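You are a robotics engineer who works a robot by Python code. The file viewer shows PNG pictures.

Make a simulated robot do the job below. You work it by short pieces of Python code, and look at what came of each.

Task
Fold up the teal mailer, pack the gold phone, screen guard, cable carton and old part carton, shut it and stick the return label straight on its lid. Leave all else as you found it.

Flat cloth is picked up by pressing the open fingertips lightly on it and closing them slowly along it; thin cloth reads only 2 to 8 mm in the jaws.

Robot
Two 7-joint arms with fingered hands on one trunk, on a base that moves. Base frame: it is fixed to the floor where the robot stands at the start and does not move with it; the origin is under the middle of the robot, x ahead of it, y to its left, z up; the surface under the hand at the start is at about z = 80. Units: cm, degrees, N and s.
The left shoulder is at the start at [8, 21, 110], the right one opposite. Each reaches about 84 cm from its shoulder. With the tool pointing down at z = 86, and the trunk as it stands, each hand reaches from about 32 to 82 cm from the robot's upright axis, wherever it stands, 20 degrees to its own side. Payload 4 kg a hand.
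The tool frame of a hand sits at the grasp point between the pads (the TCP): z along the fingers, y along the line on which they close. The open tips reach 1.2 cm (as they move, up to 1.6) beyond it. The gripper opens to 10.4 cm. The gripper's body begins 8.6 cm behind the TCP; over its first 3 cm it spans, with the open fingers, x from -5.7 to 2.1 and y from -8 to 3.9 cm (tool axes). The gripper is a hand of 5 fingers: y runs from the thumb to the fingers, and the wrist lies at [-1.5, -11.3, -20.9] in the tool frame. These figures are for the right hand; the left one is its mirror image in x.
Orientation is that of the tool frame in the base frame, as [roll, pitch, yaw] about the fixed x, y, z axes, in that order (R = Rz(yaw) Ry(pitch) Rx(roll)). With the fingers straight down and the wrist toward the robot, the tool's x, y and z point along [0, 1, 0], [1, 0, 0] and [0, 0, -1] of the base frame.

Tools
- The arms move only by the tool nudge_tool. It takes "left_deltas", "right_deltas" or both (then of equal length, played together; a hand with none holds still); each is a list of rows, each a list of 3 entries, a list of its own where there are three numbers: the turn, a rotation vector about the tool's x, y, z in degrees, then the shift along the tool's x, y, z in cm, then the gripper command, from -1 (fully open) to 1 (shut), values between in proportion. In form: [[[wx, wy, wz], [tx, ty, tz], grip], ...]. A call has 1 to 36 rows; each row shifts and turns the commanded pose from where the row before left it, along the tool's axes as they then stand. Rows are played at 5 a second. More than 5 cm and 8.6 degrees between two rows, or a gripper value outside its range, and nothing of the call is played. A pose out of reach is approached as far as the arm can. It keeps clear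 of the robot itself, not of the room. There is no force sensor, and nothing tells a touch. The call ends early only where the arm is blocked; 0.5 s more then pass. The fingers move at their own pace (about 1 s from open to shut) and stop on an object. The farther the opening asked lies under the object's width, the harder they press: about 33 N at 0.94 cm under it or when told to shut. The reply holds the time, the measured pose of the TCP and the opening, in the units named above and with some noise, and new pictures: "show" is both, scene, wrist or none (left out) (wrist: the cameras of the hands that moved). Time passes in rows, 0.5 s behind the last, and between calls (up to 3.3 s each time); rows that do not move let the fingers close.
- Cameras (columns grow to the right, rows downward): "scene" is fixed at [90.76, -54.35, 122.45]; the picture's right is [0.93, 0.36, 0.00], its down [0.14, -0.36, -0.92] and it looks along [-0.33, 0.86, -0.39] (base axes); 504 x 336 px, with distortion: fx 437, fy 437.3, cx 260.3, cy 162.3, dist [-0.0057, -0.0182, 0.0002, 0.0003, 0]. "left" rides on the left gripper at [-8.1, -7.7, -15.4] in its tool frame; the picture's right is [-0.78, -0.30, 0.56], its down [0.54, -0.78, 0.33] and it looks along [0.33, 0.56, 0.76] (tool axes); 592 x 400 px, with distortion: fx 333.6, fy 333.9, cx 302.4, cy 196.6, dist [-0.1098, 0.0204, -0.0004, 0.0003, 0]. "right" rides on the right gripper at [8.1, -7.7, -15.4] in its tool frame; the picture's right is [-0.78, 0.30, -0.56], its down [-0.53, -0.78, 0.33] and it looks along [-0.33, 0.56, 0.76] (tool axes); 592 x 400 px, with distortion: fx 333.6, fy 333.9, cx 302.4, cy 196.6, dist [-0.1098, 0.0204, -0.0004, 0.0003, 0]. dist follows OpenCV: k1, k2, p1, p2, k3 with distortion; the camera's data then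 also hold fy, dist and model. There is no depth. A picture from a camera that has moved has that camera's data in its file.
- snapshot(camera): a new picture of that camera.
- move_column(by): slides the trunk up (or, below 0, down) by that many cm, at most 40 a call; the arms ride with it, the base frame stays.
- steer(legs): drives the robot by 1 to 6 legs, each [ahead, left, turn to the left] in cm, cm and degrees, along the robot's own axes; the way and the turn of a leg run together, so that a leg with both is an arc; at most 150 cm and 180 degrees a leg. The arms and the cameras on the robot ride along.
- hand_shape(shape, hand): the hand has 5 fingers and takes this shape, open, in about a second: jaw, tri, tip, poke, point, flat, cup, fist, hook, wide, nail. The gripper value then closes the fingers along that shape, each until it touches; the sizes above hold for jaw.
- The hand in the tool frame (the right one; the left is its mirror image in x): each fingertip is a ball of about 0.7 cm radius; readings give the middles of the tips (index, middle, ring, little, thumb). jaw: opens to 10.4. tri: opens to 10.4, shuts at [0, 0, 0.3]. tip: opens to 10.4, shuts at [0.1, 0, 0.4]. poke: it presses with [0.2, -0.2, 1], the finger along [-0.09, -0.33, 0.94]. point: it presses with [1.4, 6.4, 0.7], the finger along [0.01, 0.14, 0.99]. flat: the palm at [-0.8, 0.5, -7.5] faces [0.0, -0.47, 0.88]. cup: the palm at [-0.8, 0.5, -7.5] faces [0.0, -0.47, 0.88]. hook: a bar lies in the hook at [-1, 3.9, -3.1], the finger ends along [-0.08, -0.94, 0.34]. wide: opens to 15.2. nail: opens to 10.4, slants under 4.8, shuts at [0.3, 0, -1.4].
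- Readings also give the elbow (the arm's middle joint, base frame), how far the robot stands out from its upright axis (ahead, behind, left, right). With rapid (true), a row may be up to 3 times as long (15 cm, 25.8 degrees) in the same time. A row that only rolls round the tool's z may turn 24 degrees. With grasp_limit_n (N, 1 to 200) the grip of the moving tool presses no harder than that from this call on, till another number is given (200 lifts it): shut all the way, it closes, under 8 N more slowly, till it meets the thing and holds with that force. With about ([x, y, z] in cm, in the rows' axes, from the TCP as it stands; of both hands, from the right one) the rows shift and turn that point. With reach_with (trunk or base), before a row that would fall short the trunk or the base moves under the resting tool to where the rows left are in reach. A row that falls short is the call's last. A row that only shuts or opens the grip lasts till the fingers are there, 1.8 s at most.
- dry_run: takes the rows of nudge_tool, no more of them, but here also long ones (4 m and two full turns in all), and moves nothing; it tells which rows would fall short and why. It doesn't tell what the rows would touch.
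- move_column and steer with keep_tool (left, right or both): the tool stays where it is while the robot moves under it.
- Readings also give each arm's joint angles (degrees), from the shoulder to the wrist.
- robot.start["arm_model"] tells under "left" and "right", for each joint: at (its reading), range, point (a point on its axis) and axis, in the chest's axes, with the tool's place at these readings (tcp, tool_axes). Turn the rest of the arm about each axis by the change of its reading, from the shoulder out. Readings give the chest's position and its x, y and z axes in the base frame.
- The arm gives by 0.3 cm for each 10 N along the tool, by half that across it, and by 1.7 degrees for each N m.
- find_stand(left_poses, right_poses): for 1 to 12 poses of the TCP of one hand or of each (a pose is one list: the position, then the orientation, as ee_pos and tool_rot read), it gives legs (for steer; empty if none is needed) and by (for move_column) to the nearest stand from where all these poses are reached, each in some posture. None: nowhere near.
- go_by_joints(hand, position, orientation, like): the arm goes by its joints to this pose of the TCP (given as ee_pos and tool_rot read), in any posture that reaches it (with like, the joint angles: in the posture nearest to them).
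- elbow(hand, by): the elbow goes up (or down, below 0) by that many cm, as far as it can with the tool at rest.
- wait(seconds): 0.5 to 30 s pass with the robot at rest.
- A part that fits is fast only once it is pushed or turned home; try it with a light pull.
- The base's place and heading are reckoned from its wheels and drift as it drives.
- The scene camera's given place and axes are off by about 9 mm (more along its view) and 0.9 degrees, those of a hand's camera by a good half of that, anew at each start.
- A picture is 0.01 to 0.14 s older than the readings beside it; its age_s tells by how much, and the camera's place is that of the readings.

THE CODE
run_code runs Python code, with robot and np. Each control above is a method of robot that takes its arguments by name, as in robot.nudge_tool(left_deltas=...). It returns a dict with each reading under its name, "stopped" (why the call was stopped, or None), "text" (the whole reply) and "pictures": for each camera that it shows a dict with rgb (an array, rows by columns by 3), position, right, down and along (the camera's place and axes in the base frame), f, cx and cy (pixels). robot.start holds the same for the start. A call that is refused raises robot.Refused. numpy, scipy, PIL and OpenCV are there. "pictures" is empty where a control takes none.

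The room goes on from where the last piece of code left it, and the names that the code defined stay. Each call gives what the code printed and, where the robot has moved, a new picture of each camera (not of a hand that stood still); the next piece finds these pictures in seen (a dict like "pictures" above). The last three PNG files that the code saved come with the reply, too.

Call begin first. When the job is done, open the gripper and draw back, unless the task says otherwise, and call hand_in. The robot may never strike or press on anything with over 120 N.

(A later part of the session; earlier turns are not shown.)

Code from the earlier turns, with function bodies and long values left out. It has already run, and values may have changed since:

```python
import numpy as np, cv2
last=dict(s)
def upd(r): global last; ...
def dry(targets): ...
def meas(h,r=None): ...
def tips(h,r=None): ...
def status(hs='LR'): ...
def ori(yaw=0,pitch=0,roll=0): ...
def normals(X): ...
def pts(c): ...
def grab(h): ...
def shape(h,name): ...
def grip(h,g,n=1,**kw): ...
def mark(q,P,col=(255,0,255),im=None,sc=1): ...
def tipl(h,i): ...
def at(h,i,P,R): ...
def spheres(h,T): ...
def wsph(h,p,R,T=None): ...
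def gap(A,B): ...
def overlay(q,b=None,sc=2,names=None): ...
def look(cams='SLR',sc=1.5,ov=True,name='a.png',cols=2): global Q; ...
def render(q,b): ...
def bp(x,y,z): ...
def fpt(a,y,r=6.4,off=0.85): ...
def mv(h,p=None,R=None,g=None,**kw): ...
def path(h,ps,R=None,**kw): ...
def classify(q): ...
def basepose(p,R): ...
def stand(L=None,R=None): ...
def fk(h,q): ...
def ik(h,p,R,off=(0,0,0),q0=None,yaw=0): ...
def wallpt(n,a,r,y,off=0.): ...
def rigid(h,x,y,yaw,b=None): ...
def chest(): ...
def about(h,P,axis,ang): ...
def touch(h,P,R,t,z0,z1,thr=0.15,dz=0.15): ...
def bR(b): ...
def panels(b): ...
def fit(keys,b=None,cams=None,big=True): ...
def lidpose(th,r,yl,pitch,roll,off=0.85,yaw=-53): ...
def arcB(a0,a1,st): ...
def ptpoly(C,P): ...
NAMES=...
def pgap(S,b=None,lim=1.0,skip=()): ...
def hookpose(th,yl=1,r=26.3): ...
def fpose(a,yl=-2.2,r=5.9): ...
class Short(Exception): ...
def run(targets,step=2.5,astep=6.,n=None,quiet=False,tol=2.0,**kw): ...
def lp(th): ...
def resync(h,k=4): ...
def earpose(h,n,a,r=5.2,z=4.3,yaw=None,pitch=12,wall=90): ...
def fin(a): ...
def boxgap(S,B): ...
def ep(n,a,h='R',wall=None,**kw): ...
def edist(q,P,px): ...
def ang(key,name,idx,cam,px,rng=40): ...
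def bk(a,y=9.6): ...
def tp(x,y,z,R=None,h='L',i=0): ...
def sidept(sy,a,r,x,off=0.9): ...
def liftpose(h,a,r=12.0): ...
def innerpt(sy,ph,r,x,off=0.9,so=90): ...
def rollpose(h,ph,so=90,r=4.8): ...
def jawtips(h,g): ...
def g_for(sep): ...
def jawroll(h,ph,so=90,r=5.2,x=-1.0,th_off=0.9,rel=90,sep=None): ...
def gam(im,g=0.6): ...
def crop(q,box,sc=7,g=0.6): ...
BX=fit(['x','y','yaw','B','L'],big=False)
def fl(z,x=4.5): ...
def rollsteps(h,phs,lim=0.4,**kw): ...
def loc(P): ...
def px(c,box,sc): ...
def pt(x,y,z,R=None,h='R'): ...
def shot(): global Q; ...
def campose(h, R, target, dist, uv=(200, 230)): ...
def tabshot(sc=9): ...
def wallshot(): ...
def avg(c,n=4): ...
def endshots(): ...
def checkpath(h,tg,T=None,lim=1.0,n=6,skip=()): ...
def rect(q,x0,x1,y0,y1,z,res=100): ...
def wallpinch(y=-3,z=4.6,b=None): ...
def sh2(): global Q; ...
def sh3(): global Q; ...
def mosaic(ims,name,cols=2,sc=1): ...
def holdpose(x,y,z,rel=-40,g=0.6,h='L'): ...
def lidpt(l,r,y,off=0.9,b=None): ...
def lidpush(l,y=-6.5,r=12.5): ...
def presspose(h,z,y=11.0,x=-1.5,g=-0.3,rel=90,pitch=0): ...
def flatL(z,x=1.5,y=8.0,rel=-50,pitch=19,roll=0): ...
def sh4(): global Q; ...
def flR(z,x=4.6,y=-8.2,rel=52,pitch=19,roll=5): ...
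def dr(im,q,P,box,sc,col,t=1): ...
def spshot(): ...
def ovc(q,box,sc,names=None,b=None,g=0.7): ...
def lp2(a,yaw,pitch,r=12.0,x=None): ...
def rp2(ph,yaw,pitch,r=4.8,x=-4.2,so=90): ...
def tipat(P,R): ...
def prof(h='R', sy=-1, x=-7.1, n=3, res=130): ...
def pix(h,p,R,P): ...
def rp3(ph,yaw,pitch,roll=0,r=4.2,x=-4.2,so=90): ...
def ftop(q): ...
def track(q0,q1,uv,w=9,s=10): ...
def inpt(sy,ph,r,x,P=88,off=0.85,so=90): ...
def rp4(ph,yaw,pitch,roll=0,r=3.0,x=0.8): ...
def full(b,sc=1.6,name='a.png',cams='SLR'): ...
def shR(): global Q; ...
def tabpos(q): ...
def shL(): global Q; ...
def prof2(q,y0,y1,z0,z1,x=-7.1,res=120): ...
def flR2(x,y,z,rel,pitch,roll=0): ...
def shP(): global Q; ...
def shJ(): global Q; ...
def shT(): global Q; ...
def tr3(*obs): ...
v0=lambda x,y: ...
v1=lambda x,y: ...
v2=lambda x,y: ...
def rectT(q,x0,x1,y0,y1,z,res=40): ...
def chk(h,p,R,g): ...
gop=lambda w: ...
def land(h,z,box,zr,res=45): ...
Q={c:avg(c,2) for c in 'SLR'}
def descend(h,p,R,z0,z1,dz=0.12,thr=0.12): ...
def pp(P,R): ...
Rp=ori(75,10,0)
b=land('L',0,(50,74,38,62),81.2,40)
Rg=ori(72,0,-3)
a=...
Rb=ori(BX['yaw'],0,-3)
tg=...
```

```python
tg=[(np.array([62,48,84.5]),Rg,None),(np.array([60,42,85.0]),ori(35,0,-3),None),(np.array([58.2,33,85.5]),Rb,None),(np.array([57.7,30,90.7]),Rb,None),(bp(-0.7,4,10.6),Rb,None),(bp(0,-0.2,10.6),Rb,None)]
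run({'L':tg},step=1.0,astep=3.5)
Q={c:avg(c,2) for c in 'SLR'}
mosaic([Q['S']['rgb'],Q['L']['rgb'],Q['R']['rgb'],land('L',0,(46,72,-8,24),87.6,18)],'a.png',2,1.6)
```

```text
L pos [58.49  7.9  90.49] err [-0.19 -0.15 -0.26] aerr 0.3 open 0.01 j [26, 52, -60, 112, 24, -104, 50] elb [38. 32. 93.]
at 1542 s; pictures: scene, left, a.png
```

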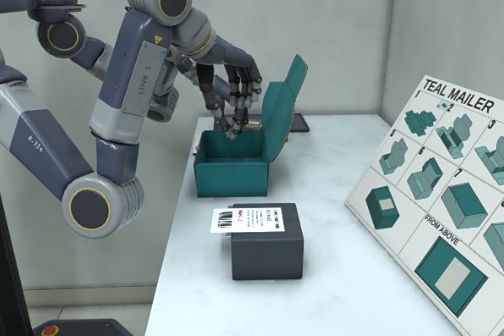

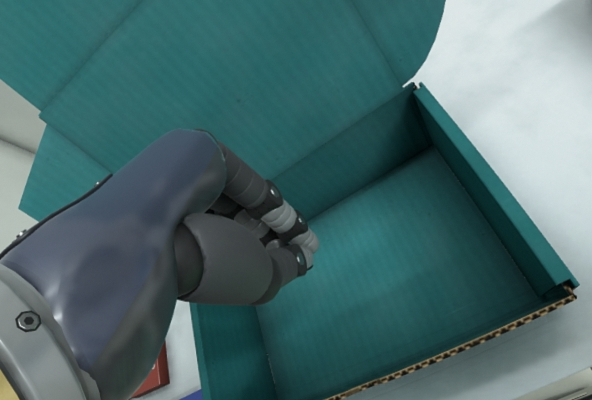

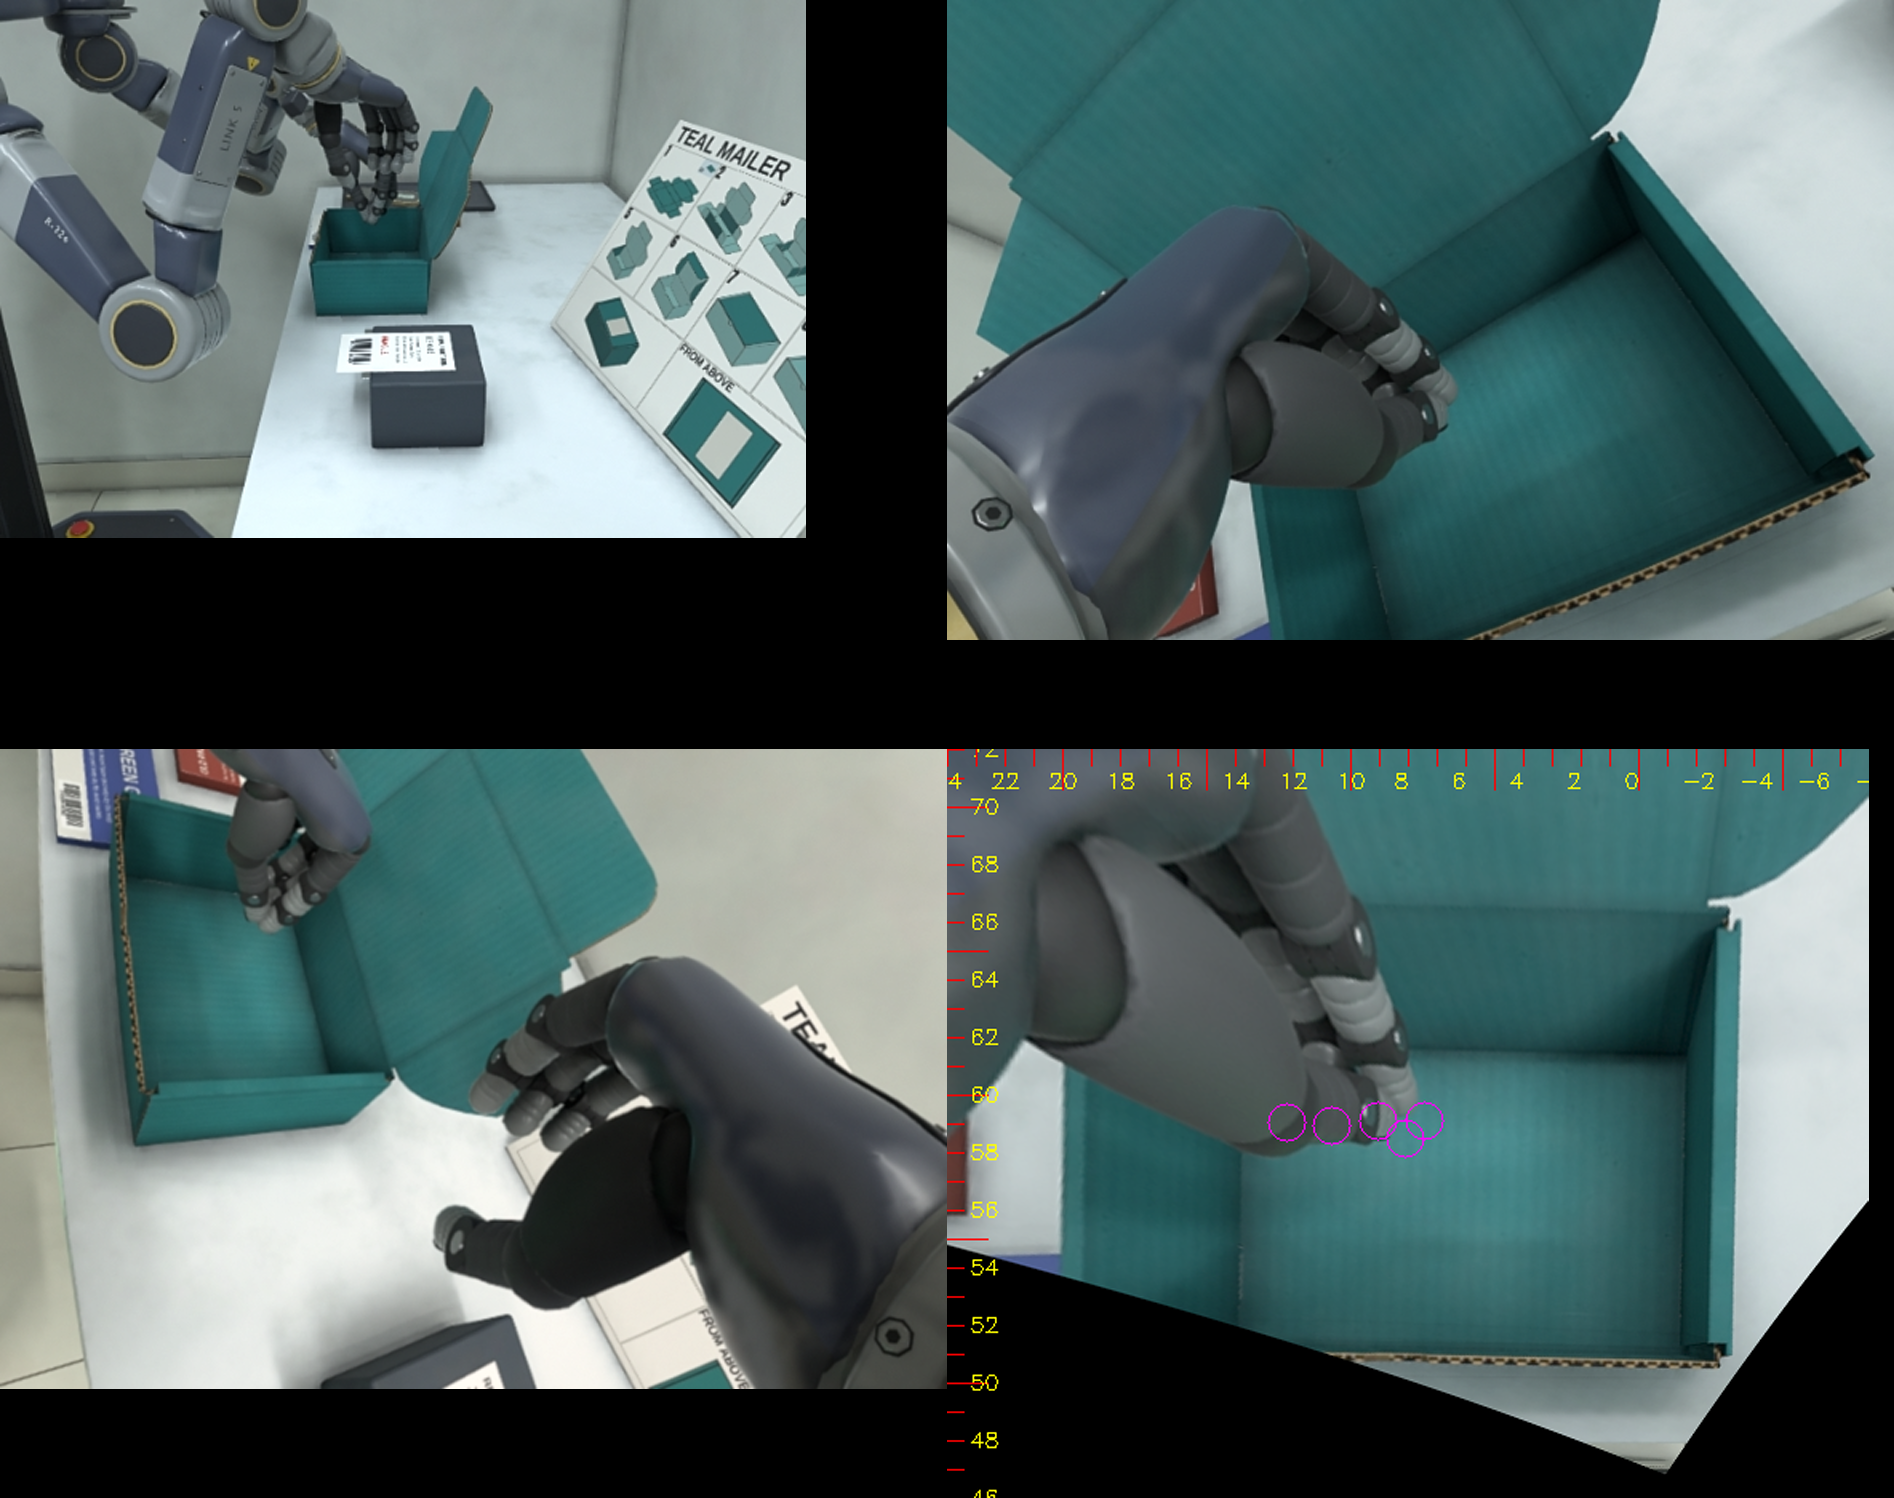

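```python
run({'L':[(bp(-0.7,4,11.5),Rb,None),(np.array([57.7,30,91.5]),Rb,None),(np.array([60,46,90]),ori(30,0),gop(9))]})
b=land('L',0,(46,84,26,62),81.2,26); Q['S']=avg('S',2)
mosaic([b,Q['L']['rgb'],crop(Q['S'],(200,80,340,160),5)],'a.png',2,1)
```

```text
L pos [59.88 46.03 89.91] err [-0.12  0.03 -0.09] aerr 0.3 open 8.96 j [68, 50, -47, 98, 28, -93, 22] elb [24. 42. 92.]
at 1546 s; pictures: scene, left, a.png
```

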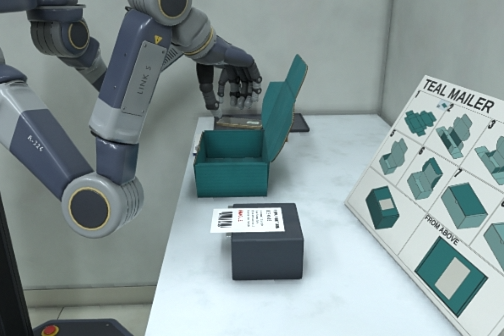

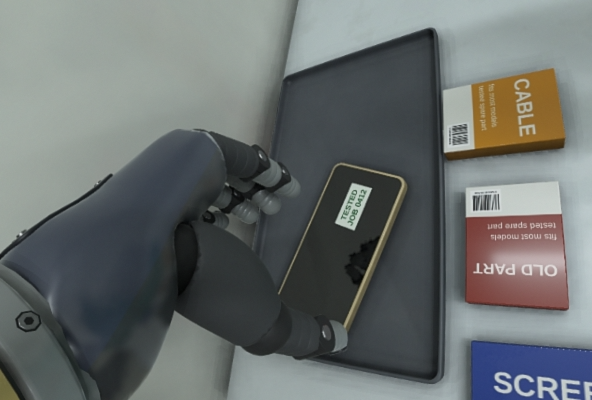

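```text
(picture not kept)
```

```python
Rg=ori(69,-1.5,-3)
run({'L':[(np.array([61.9,48.6,86]),Rg,gop(8.8)),(np.array([61.9,48.6,83.0]),Rg,None)]},step=1.5)
b=land('L',0,(50,74,36,60),81.2,40); print(np.round(tips('L'),2))
mosaic([b,Q['L']['rgb']],'a.png',2,1)
```

```text
L pos [61.67 48.65 82.77] err [-0.23  0.05 -0.23] aerr 0.6 open 8.96 j [58, 46, -49, 86, 5, -95, 60] elb [27. 39. 90.]
[[64.05 53.17 82.33]
 [62.38 53.74 82.23]
 [60.93 54.45 82.42]
 [59.43 55.06 84.13]
 [59.8  43.68 82.51]]
at 1548 s; pictures: scene, left, a.png
```

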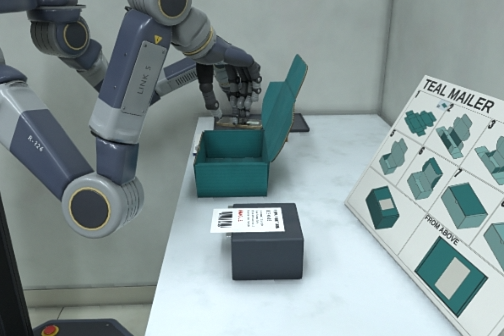

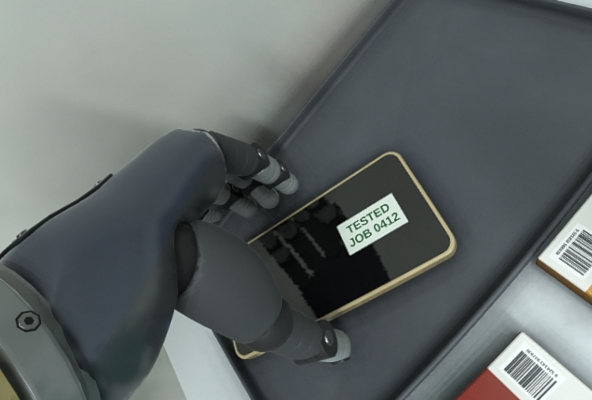

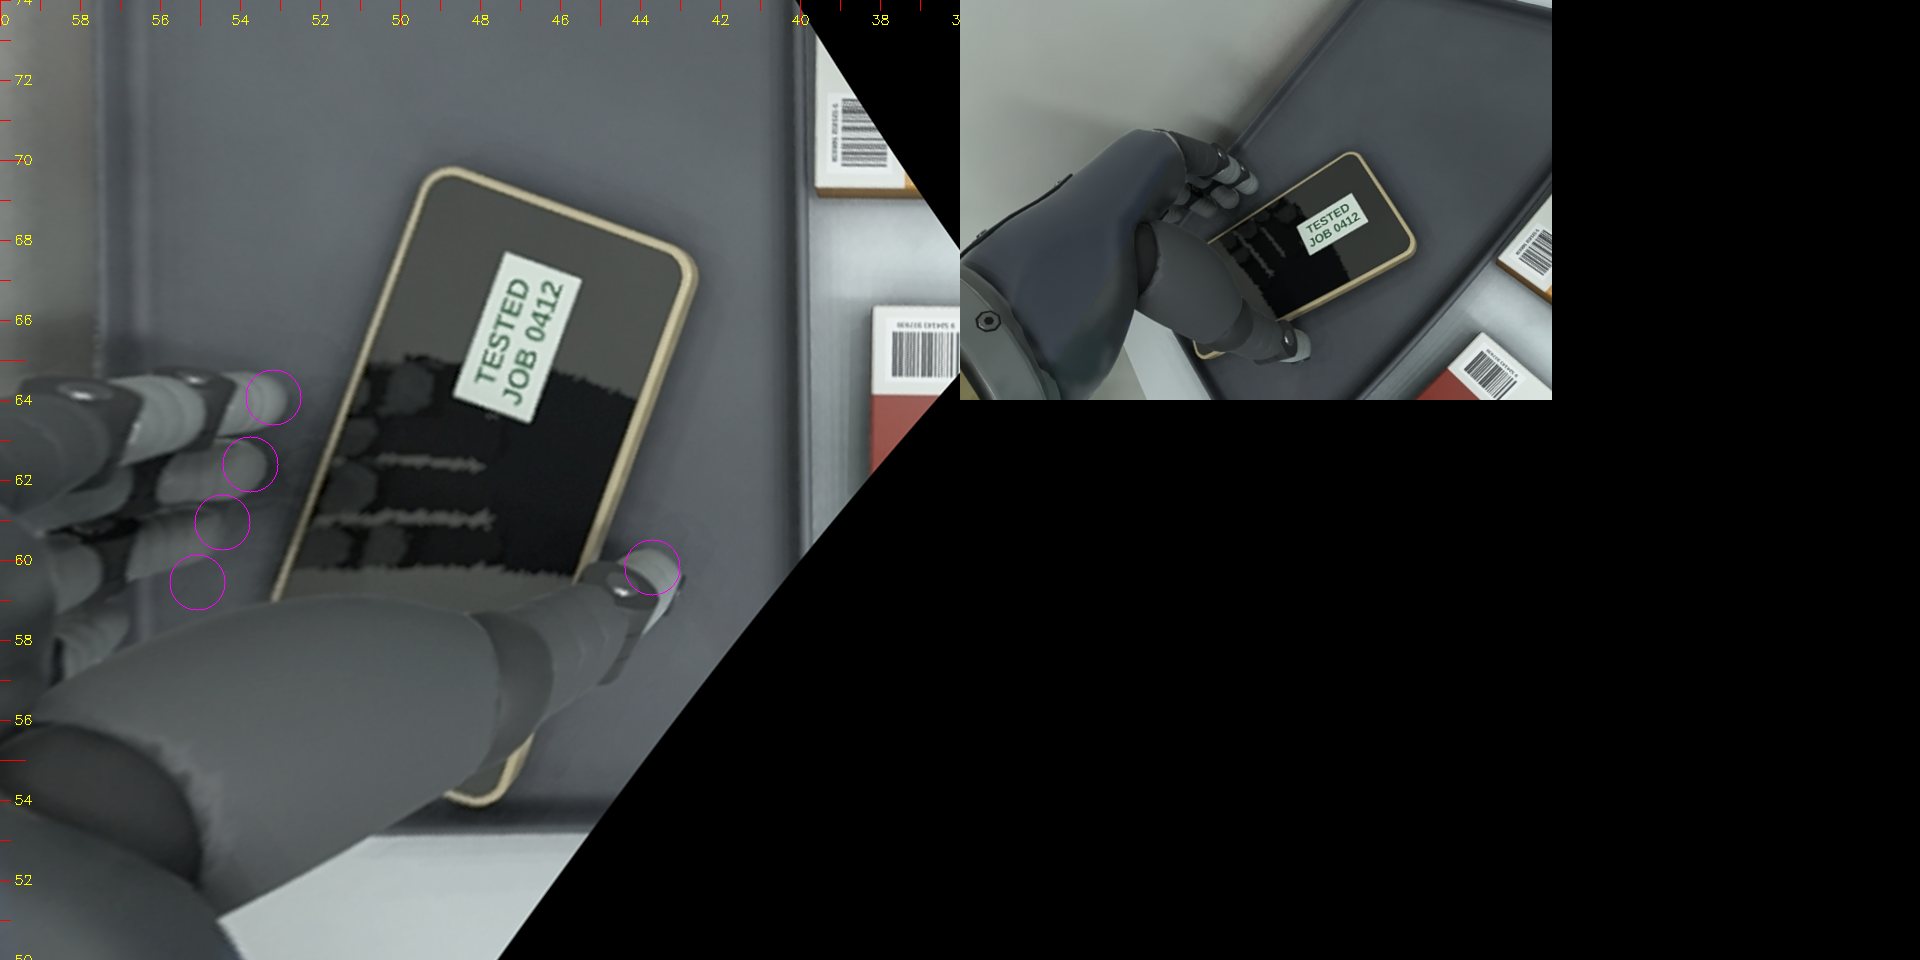

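```python
mv('L',np.array([62.1,48.45,82.8]),Rg,gop(8.2),n=3,quiet=True)
mv('L',np.array([62.1,48.45,81.3]),Rg,step=0.35); print(np.round(tips('L'),2))
grip('L',1,n=6,grasp_limit_n=12); status('L'); print(np.round(tips('L'),2))
def ph(q):
    im=q['rgb'].astype(int); m=(im[...,1]>150)&(im[...,0]>140)&(im[...,1]>=im[...,0]); m[:170]=0; m[290:]=0; m[:,:310]=0; m[:,430:]=0
    v,u=np.nonzero(m); return np.round([u.mean(),v.mean(),m.sum()],2)
q0=avg('L',2); print(ph(q0))
mv('L',np.array([62.1,48.45,82.15]),Rg,step=0.2)
for i in range(4):
    upd(robot.wait(seconds=1.5)); q=avg('L',2); print(ph(q),last['left_opening'])
Q['L']=q; mosaic([crop(q0,(200,120,480,380),3),crop(q,(200,120,480,380),3)],'a.png',2,1)
```

```text
L pos [61.85 48.49 81.65] err [-0.25  0.04  0.35] aerr 1.2 open 8.21 j [58, 45, -50, 85, 3, -93, 61] elb [27. 39. 90.]
[[64.13 52.8  81.28]
 [62.44 53.41 81.14]
 [61.09 53.98 81.35]
 [59.54 54.72 82.79]
 [60.17 44.06 81.49]]
L pos [61.89 48.58 81.58] err [-0.21  0.13  0.28] aerr 1.3 open 6.81 j [58, 45, -50, 85, 3, -93, 61] elb [27. 38. 90.]
[[63.95 52.31 81.22]
 [62.39 52.95 81.19]
 [60.91 53.48 81.42]
 [59.16 53.68 82.49]
 [60.45 44.83 81.3 ]]
[ 360.52  218.87 1765.  ]
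L pos [61.92 48.45 81.93] err [-0.18 -0.   -0.22] aerr 0.3 open 6.8 j [58, 46, -49, 85, 4, -94, 60] elb [27. 39. 90.]
[ 359.87  218.72 1759.  ] 6.8
[ 359.73  219.62 1714.  ] 6.8
[ 359.71  219.17 1749.  ] 6.77
[ 359.69  219.21 1727.  ] 6.77
at 1560 s; pictures: scene, left, a.png
```

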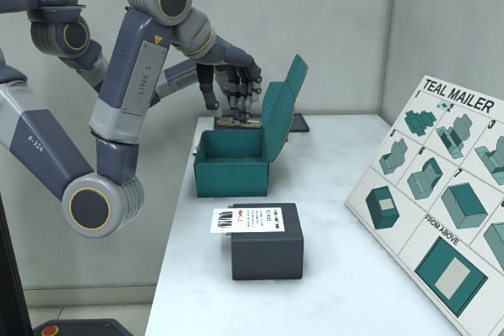

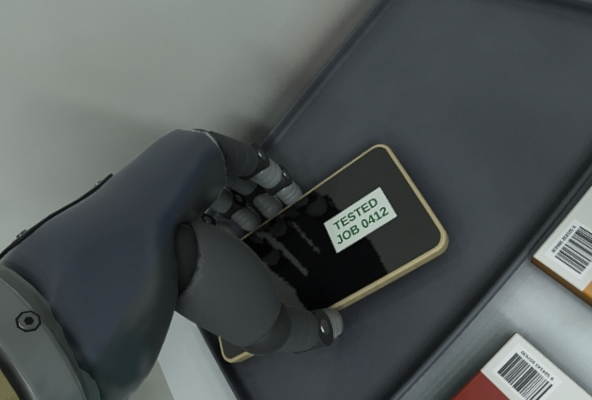

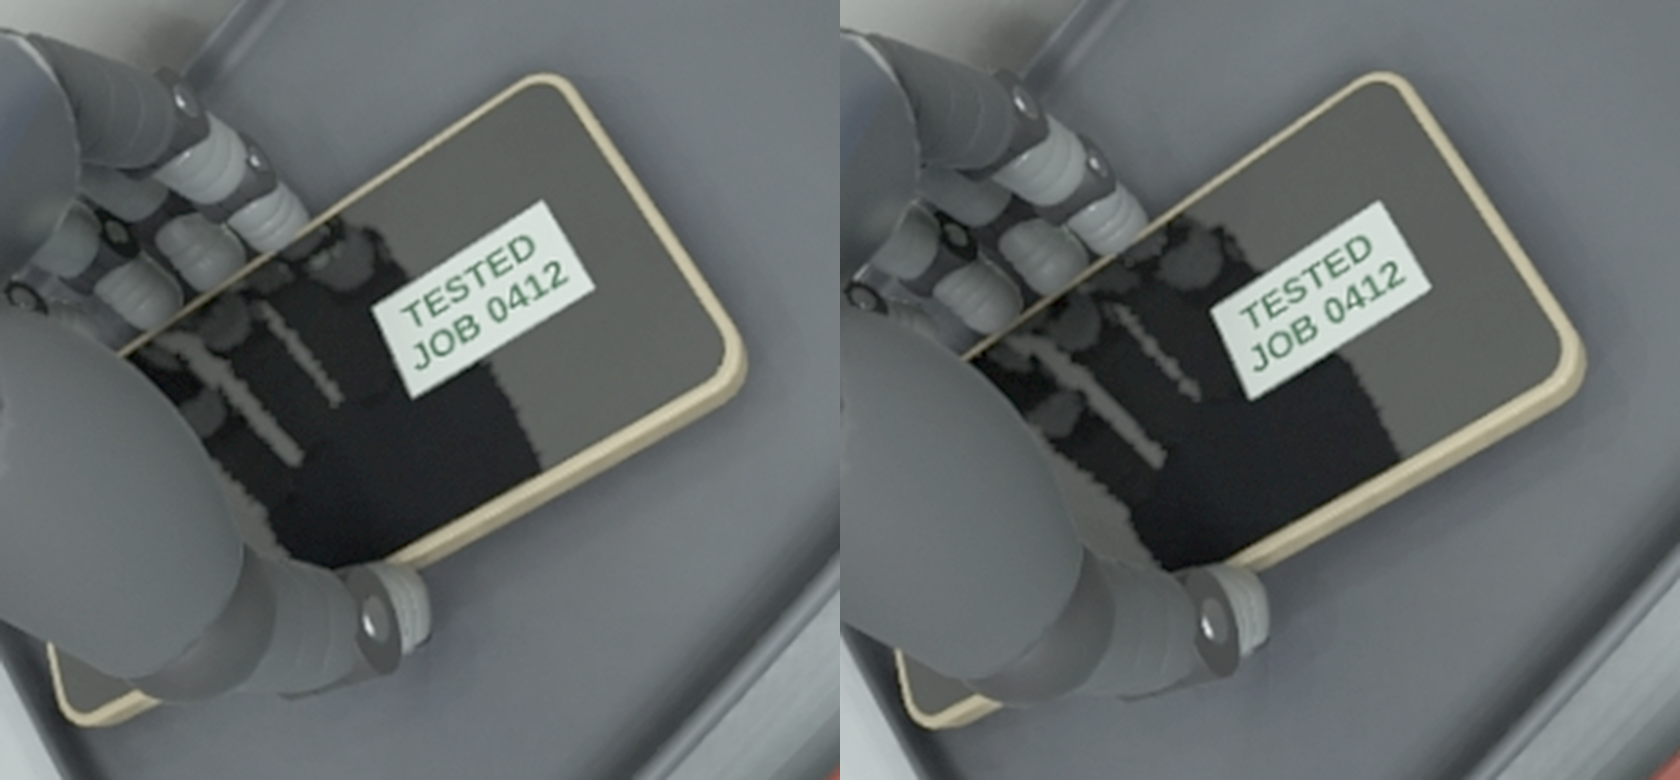

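```python
def carry(tg,step=0.3,astep=1.5,omin=6.2):
    for p,R in tg:
        mv('L',np.array(p,float),R,step=step,astep=astep,quiet=True)
        q=grab('L'); o=last['left_opening']; print(np.round(meas('L')[0],2),o,ph(q))
        if o<omin: print('LOST'); return False
    return True
ok=carry([((62.2,47,82.3),ori(75,-1.5,-3)),((62.2,46,82.5),ori(83,-1.5,-3)),((62.0,45.6,83.2),ori(89,-1.5,-3))])
Q['L']=avg('L',2); Q['S']=avg('S',2); mosaic([land('L',0,(50,76,28,54),82.8,30),crop(Q['S'],(200,80,340,160),6)],'a.png',2,1)
```

```text
[62.   46.97 82.13] 6.77 [ 359.4   218.63 1694.  ]
[62.04 46.02 82.5 ] 6.76 [ 359.38  219.34 1762.  ]
[61.81 45.48 82.99] 6.76 [ 359.35  219.34 1724.  ]
at 1564 s; pictures: scene, left, a.png
```

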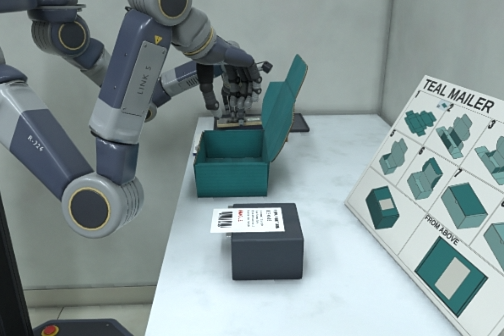

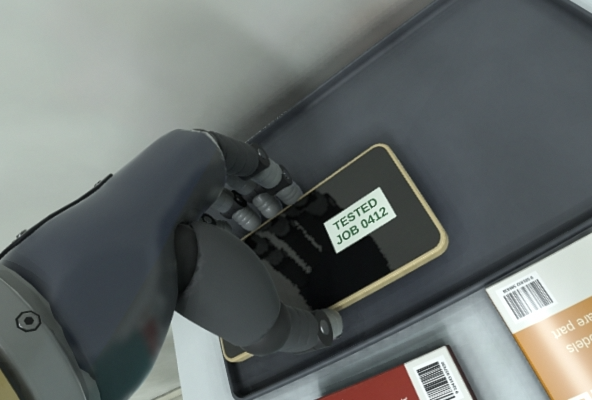

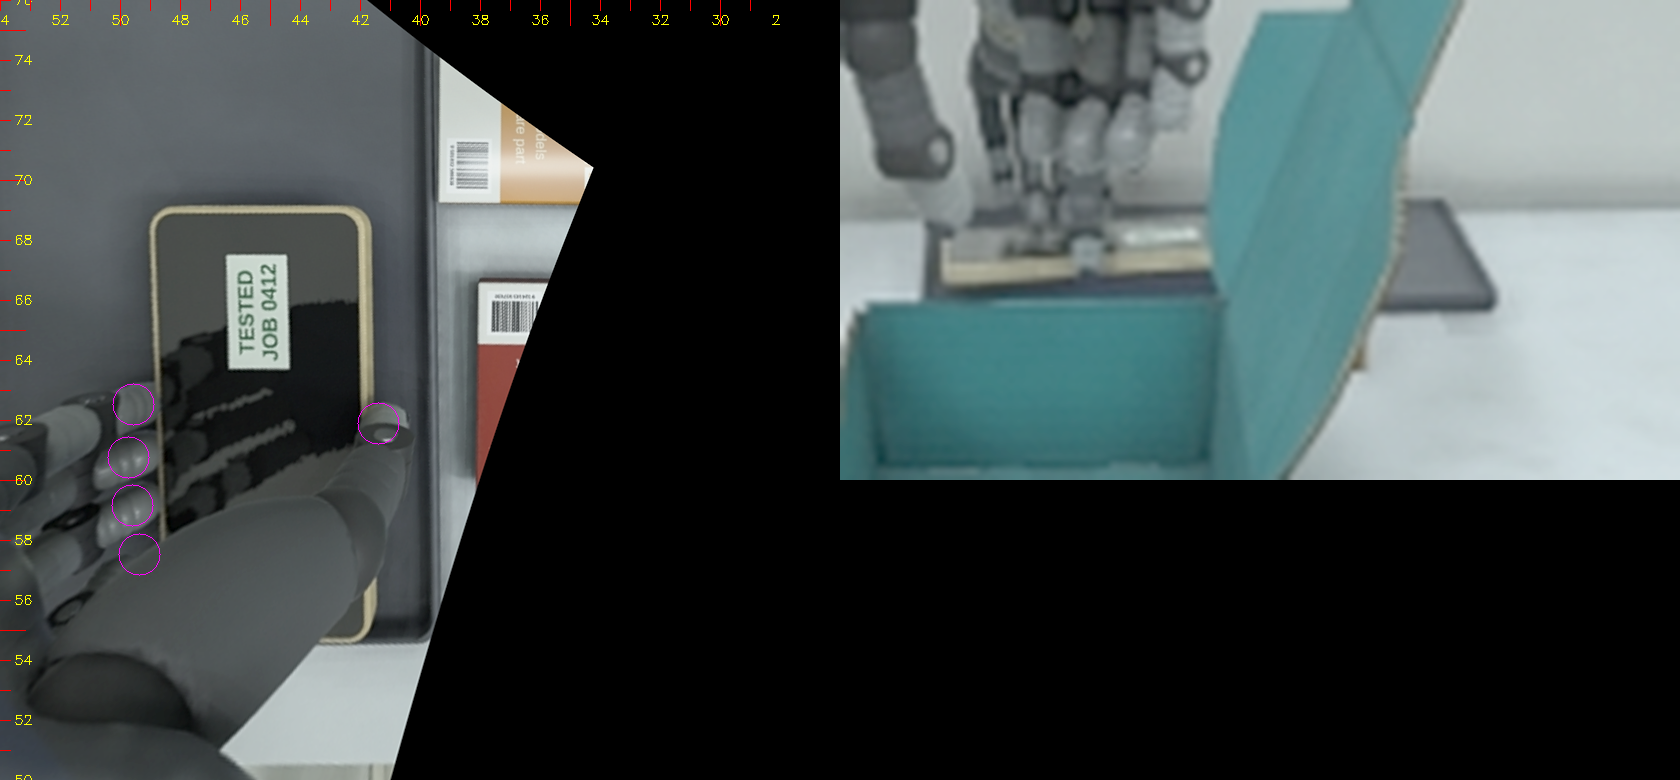

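```python
for yw in (89,80,70,60):
  for y in (35.3,):
    for z in (83.4,82.0):
        print(yw,y,z,chk('L',np.array([61.5,y,z]),ori(yw,-1.5,-3),-0.3)[1:3])
S=wsph('L',np.array([61.5,35.3,83.4]),ori(89,-1.5,-3)); print([(n,np.round(s,1)) for n,s in zip(NAMES,S) if n in('cam','wr')])
```

```text
89 35.3 83.4 ({'DL': (0.5, 'cam')}, (0.0, [11, 37, -8, 87, -33, -113, 70], [35.0, 24.0, 86.0], [59.0, 25.0, 104.0]))
89 35.3 82.0 ({'DL': (0.5, 'cam')}, (0.0, [17, 36, -17, 86, -28, -113, 75], [34.0, 26.0, 86.0], [59.0, 25.0, 103.0]))
80 35.3 83.4 ({'DL': (-0.2, 'cam')}, (0.0, [27, 37, -29, 91, -18, -113, 71], [33.0, 29.0, 87.0], [57.0, 25.0, 104.0]))
80 35.3 82.0 ({'DL': (-0.4, 'cam')}, (0.0, [40, 43, -50, 90, -4, -113, 83], [32.0, 35.0, 89.0], [57.0, 25.0, 103.0]))
70 35.3 83.4 ({'DL': (0.2, 'cam')}, (0.0, [45, 43, -53, 95, 0, -110, 75], [32.0, 36.0, 89.0], [55.0, 26.0, 105.0]))
70 35.3 82.0 ({'DL': (-0.2, 'cam')}, (0.0, [46, 42, -54, 94, -1, -108, 75], [31.0, 36.0, 89.0], [55.0, 26.0, 103.0]))
60 35.3 83.4 ({'DL': (1.5, 'cam')}, (0.0, [49, 42, -55, 98, 4, -105, 66], [30.0, 37.0, 89.0], [54.0, 27.0, 105.0]))
60 35.3 82.0 ({'DL': (1.0, 'cam')}, (0.0, [50, 40, -56, 97, 2, -103, 67], [29.0, 36.0, 88.0], [54.0, 27.0, 103.0]))
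[('cam', array([68.7, 27.9, 99.4,  2.8])), ('wr', array([ 58.7,  24.6, 104.5,   4.6]))]
at 1564 s; pictures: none, as the robot has not moved
```

```python
Rg=ori(88,-1.5,-3)
print(dry({'L':[(np.array([61.4,35.7,83.4]),Rg,None),(np.array([61.4,35.7,82]),Rg,None)]}))
ok=carry([((61.5,44,83.4),Rg),((61.4,40,83.4),Rg),((61.4,35.7,83.4),Rg)])
status('L')
Q['L']=avg('L',2); Q['S']=avg('S',2); mosaic([land('L',0,(50,76,24,48),81.5,30),Q['L']['rgb'],crop(Q['S'],(180,40,340,200),4)],'a.png',3,1)
```

```text
every row is in reach
left fingertips at the last pose, as now bent (base frame): [[39.9, 61.9, 81.4], [38.2, 61.4, 81.4], [36.8, 60.7, 81.6], [35.5, 59.8, 82.7], [42.5, 54.1, 81.6]]
[61.37 44.04 83.22] 6.74 [ 359.24  219.13 1774.  ]
[61.21 39.86 83.14] 6.74 [ 365.41  227.09 1904.  ]
[61.27 35.57 83.28] 6.73 [ 359.31  218.89 1649.  ]
L pos [61.27 35.57 83.28] err [-0.13 -0.13 -0.12] aerr 0.3 open 6.73 j [28, 39, -31, 89, -18, -117, 79] elb [32. 29. 88.]
at 1573 s; pictures: scene, left, a.png
```

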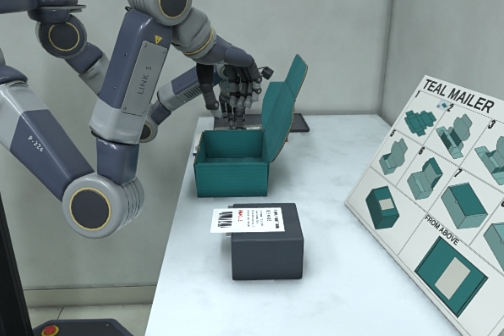

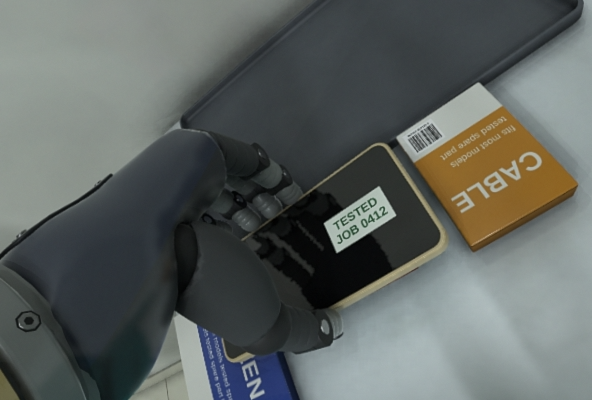

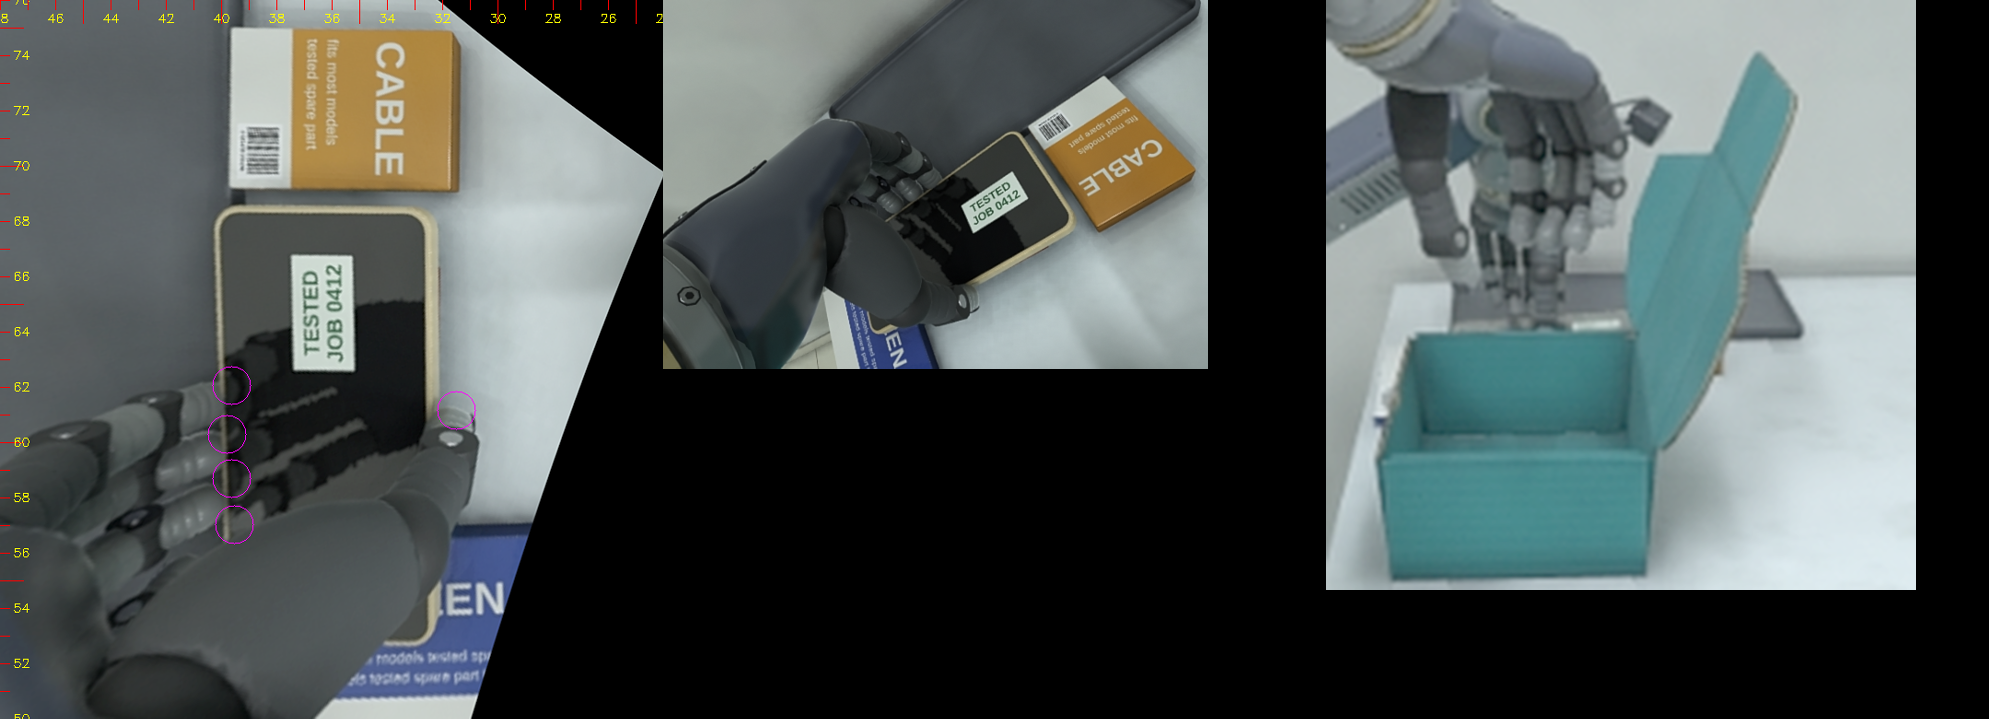

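```python
for z in (83.1,82.85,82.6,82.4,82.25):
    mv('L',np.array([61.4,35.4,z]),Rg,step=0.2,quiet=True); q=avg('L',2)
    print(z,np.round(meas('L')[0],2),last['left_opening'],ph(q))
    if meas('L')[0][2]>z+0.05: break
mosaic([crop(q,(200,120,480,380),3)],'a.png',1,1)
```

```text
83.1 [61.29 35.33 82.92] 6.73 [ 363.65  224.08 1931.  ]
82.85 [61.2  35.38 82.69] 6.73 [ 363.12  223.16 1873.  ]
82.6 [61.32 35.45 82.65] 6.72 [ 368.21  228.69 2141.  ]
at 1575 s; pictures: scene, left, a.png
```

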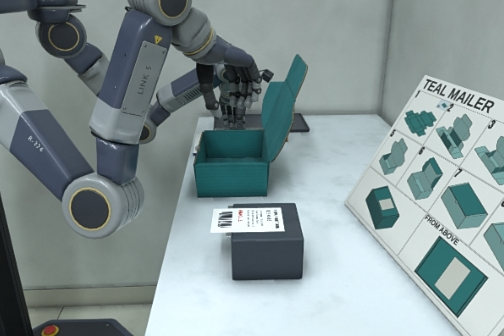

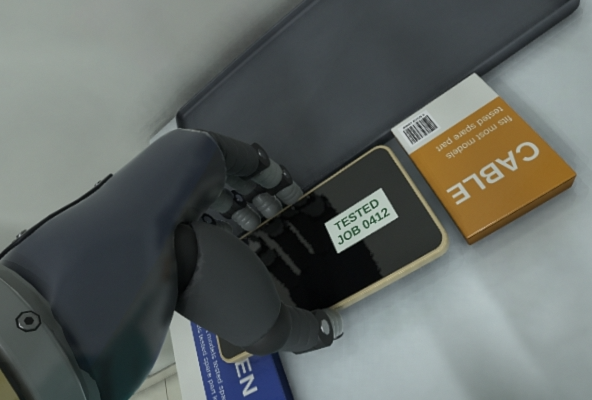

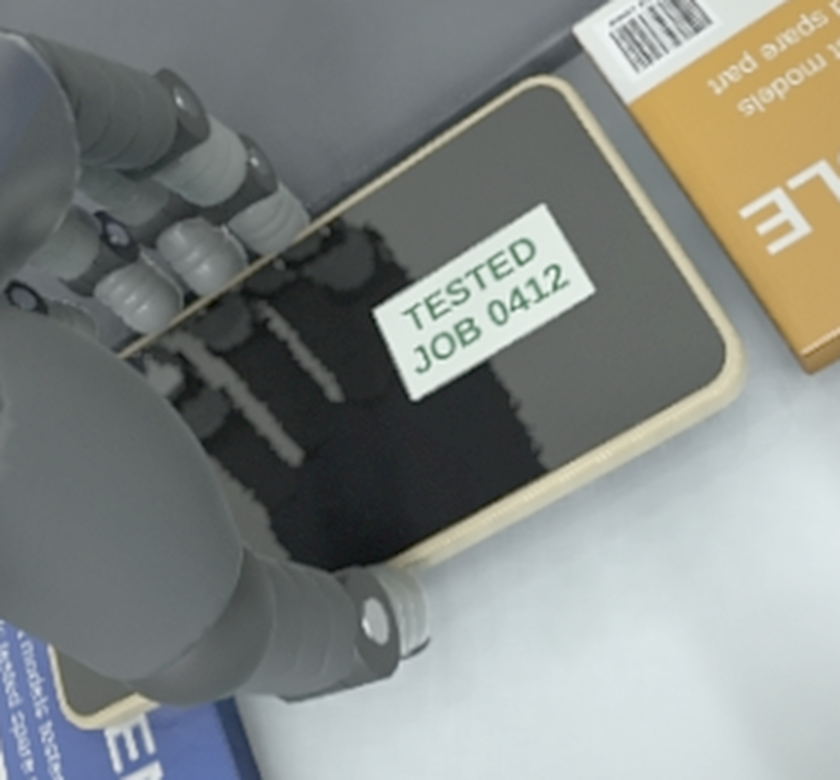

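```python
grip('L',gop(7.9),n=4); status('L')
Rg=ori(88,0.5,-3)
mv('L',np.array([61.4,35.35,82.1]),Rg,step=0.2); print(np.round(tips('L'),2))
q1=avg('L',2)
grip('L',1,n=6,grasp_limit_n=14); status('L'); print(np.round(tips('L'),2))
q=avg('L',2)
mosaic([crop(q1,(200,120,480,380),3),crop(q,(200,120,480,380),3)],'a.png',2,1)
```

```text
L pos [61.22 35.38 82.4 ] err [-0.18 -0.02 -0.2 ] aerr 0.3 open 7.86 j [27, 38, -31, 88, -19, -116, 80] elb [33. 29. 87.]
L pos [61.21 35.11 82.22] err [-0.19 -0.24  0.12] aerr 0.6 open 7.89 j [27, 38, -33, 88, -21, -116, 81] elb [32. 29. 87.]
[[61.96 39.77 82.  ]
 [60.25 39.8  81.87]
 [58.53 39.96 82.14]
 [57.08 39.18 83.24]
 [61.09 30.42 81.83]]
L pos [61.24 35.37 82.2 ] err [-0.16  0.02  0.1 ] aerr 0.4 open 6.55 j [27, 37, -33, 88, -21, -115, 81] elb [32. 29. 87.]
[[62.01 39.51 81.85]
 [60.3  39.54 81.8 ]
 [58.67 39.55 82.09]
 [57.11 38.94 83.08]
 [61.26 31.43 81.82]]
at 1580 s; pictures: scene, left, a.png
```

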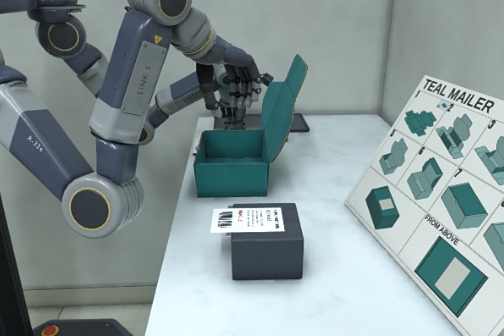

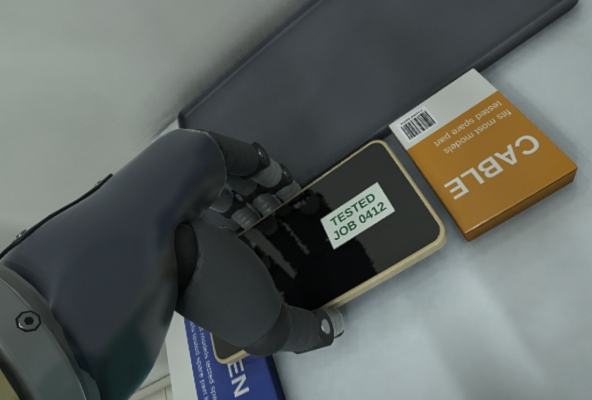

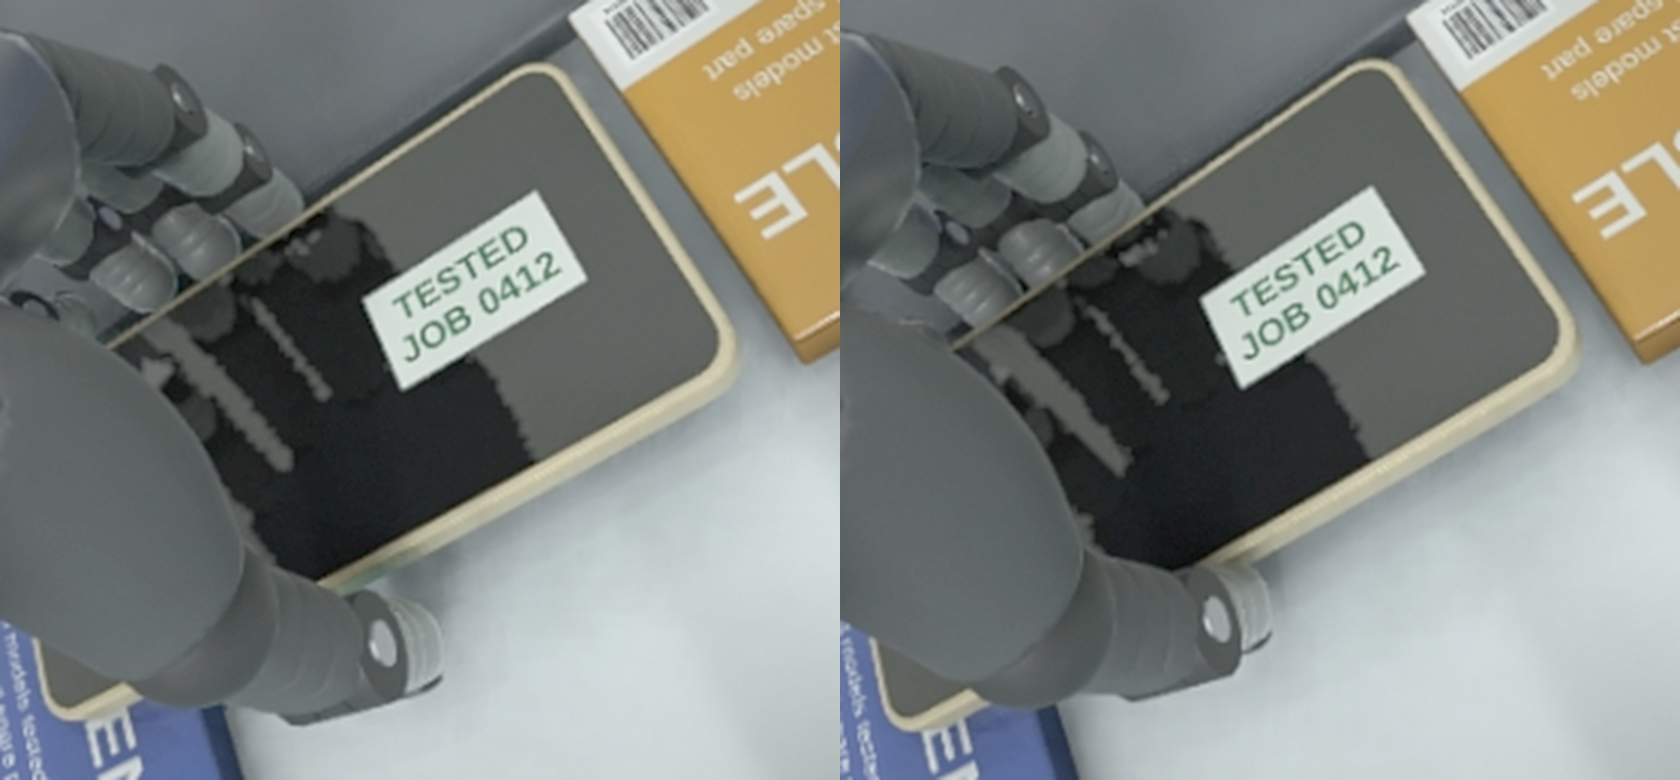

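```python
def ph(q):
    im=q['rgb'].astype(int); m=(im[...,1]>140)&(im[...,1]>=im[...,0])
    mk=np.zeros(m.shape,np.uint8); cv2.fillPoly(mk,[np.array([[308,218],[382,172],[408,215],[333,260]])],1); m&=mk>0
    v,u=np.nonzero(m); return np.round([u.mean(),v.mean(),m.sum()],1) if m.sum() else None
print(ph(q))
mv('L',np.array([61.4,35.5,82.9]),Rg,step=0.2,quiet=True); print(ph(grab('L')))
p=np.array([61.4,35.7,82.9])
run({'L':[(p+[0,1,0.7],Rg,None),(p,Rg,None),(p+[-0.8,0.5,0.8],Rg,None),(p,Rg,None)]},step=1.3); print(ph(grab('L')))
Rb=ori(BX['yaw'],0.5,-3)
ok=carry([((60.8,41,83.3),Rg),((60.5,42,83.3),ori(60,0.5,-3)),((59.5,42,83.3),ori(30,0.5,-3)),((58.2,40,83.3),Rb),((57.7,30,83.3),Rb)],step=0.5,astep=2.5,omin=6.0)
```

```text
[ 356.8  214.9 1904. ]
[ 357.5  217.  1925. ]
L pos [61.22 35.53 82.62] err [-0.18 -0.17 -0.28] aerr 0.1 open 6.71 j [25, 37, -29, 89, -23, -115, 78] elb [32. 29. 87.]
[ 357.7  216.3 1849. ]
[60.54 40.92 83.26] 6.7 [ 357.7  216.9 1896. ]
[60.25 41.9  83.26] 6.69 [ 357.8  215.9 1845. ]
[59.24 41.86 83.2 ] 6.69 [ 357.7  216.6 1939. ]
[57.98 40.   83.19] 6.62 [ 357.7  216.8 2006. ]
[57.5  29.84 83.05] 6.62 [ 357.5  216.8 1985. ]
at 1598 s; pictures: scene, left
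```

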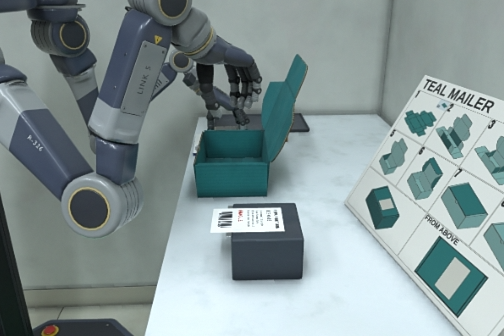

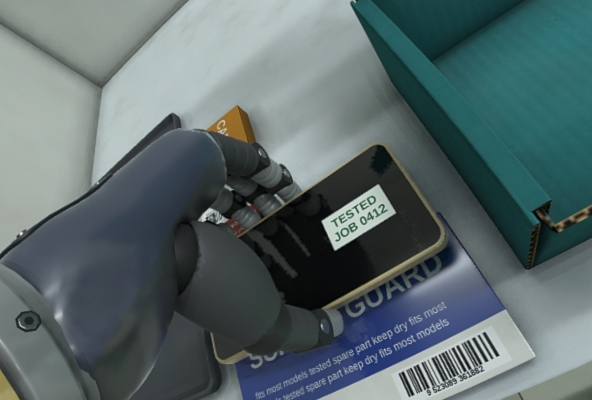

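```python
ok=carry([((57.7,30,86.5),Rb),((57.7,29.5,89.8),Rb),((57.9,20,89.8),Rb),(bp(-0.4,4,9.65),Rb),(bp(0.05,-0.1,9.65),Rb)],step=0.6,omin=6.0)
Q={c:avg(c,2) for c in 'SLR'}
mosaic([Q['L']['rgb'],Q['R']['rgb'],land('L',0,(46,72,-8,24),88.0,18),crop(Q['S'],(180,60,340,200),3)],'a.png',2,1.6)
```

```text
[57.52 29.86 86.37] 6.62 [ 357.8  216.7 1969. ]
[57.4  29.34 89.62] 6.62 [ 357.7  216.7 1945. ]
[57.47 19.89 89.48] 6.62 [ 357.8  216.7 1973. ]
[57.97 12.25 89.47] 6.62 [ 357.2  216.6 1975. ]
[58.43  8.26 89.48] 6.62 [ 356.9  216.8 1983. ]
at 1610 s; pictures: scene, left, a.png
```

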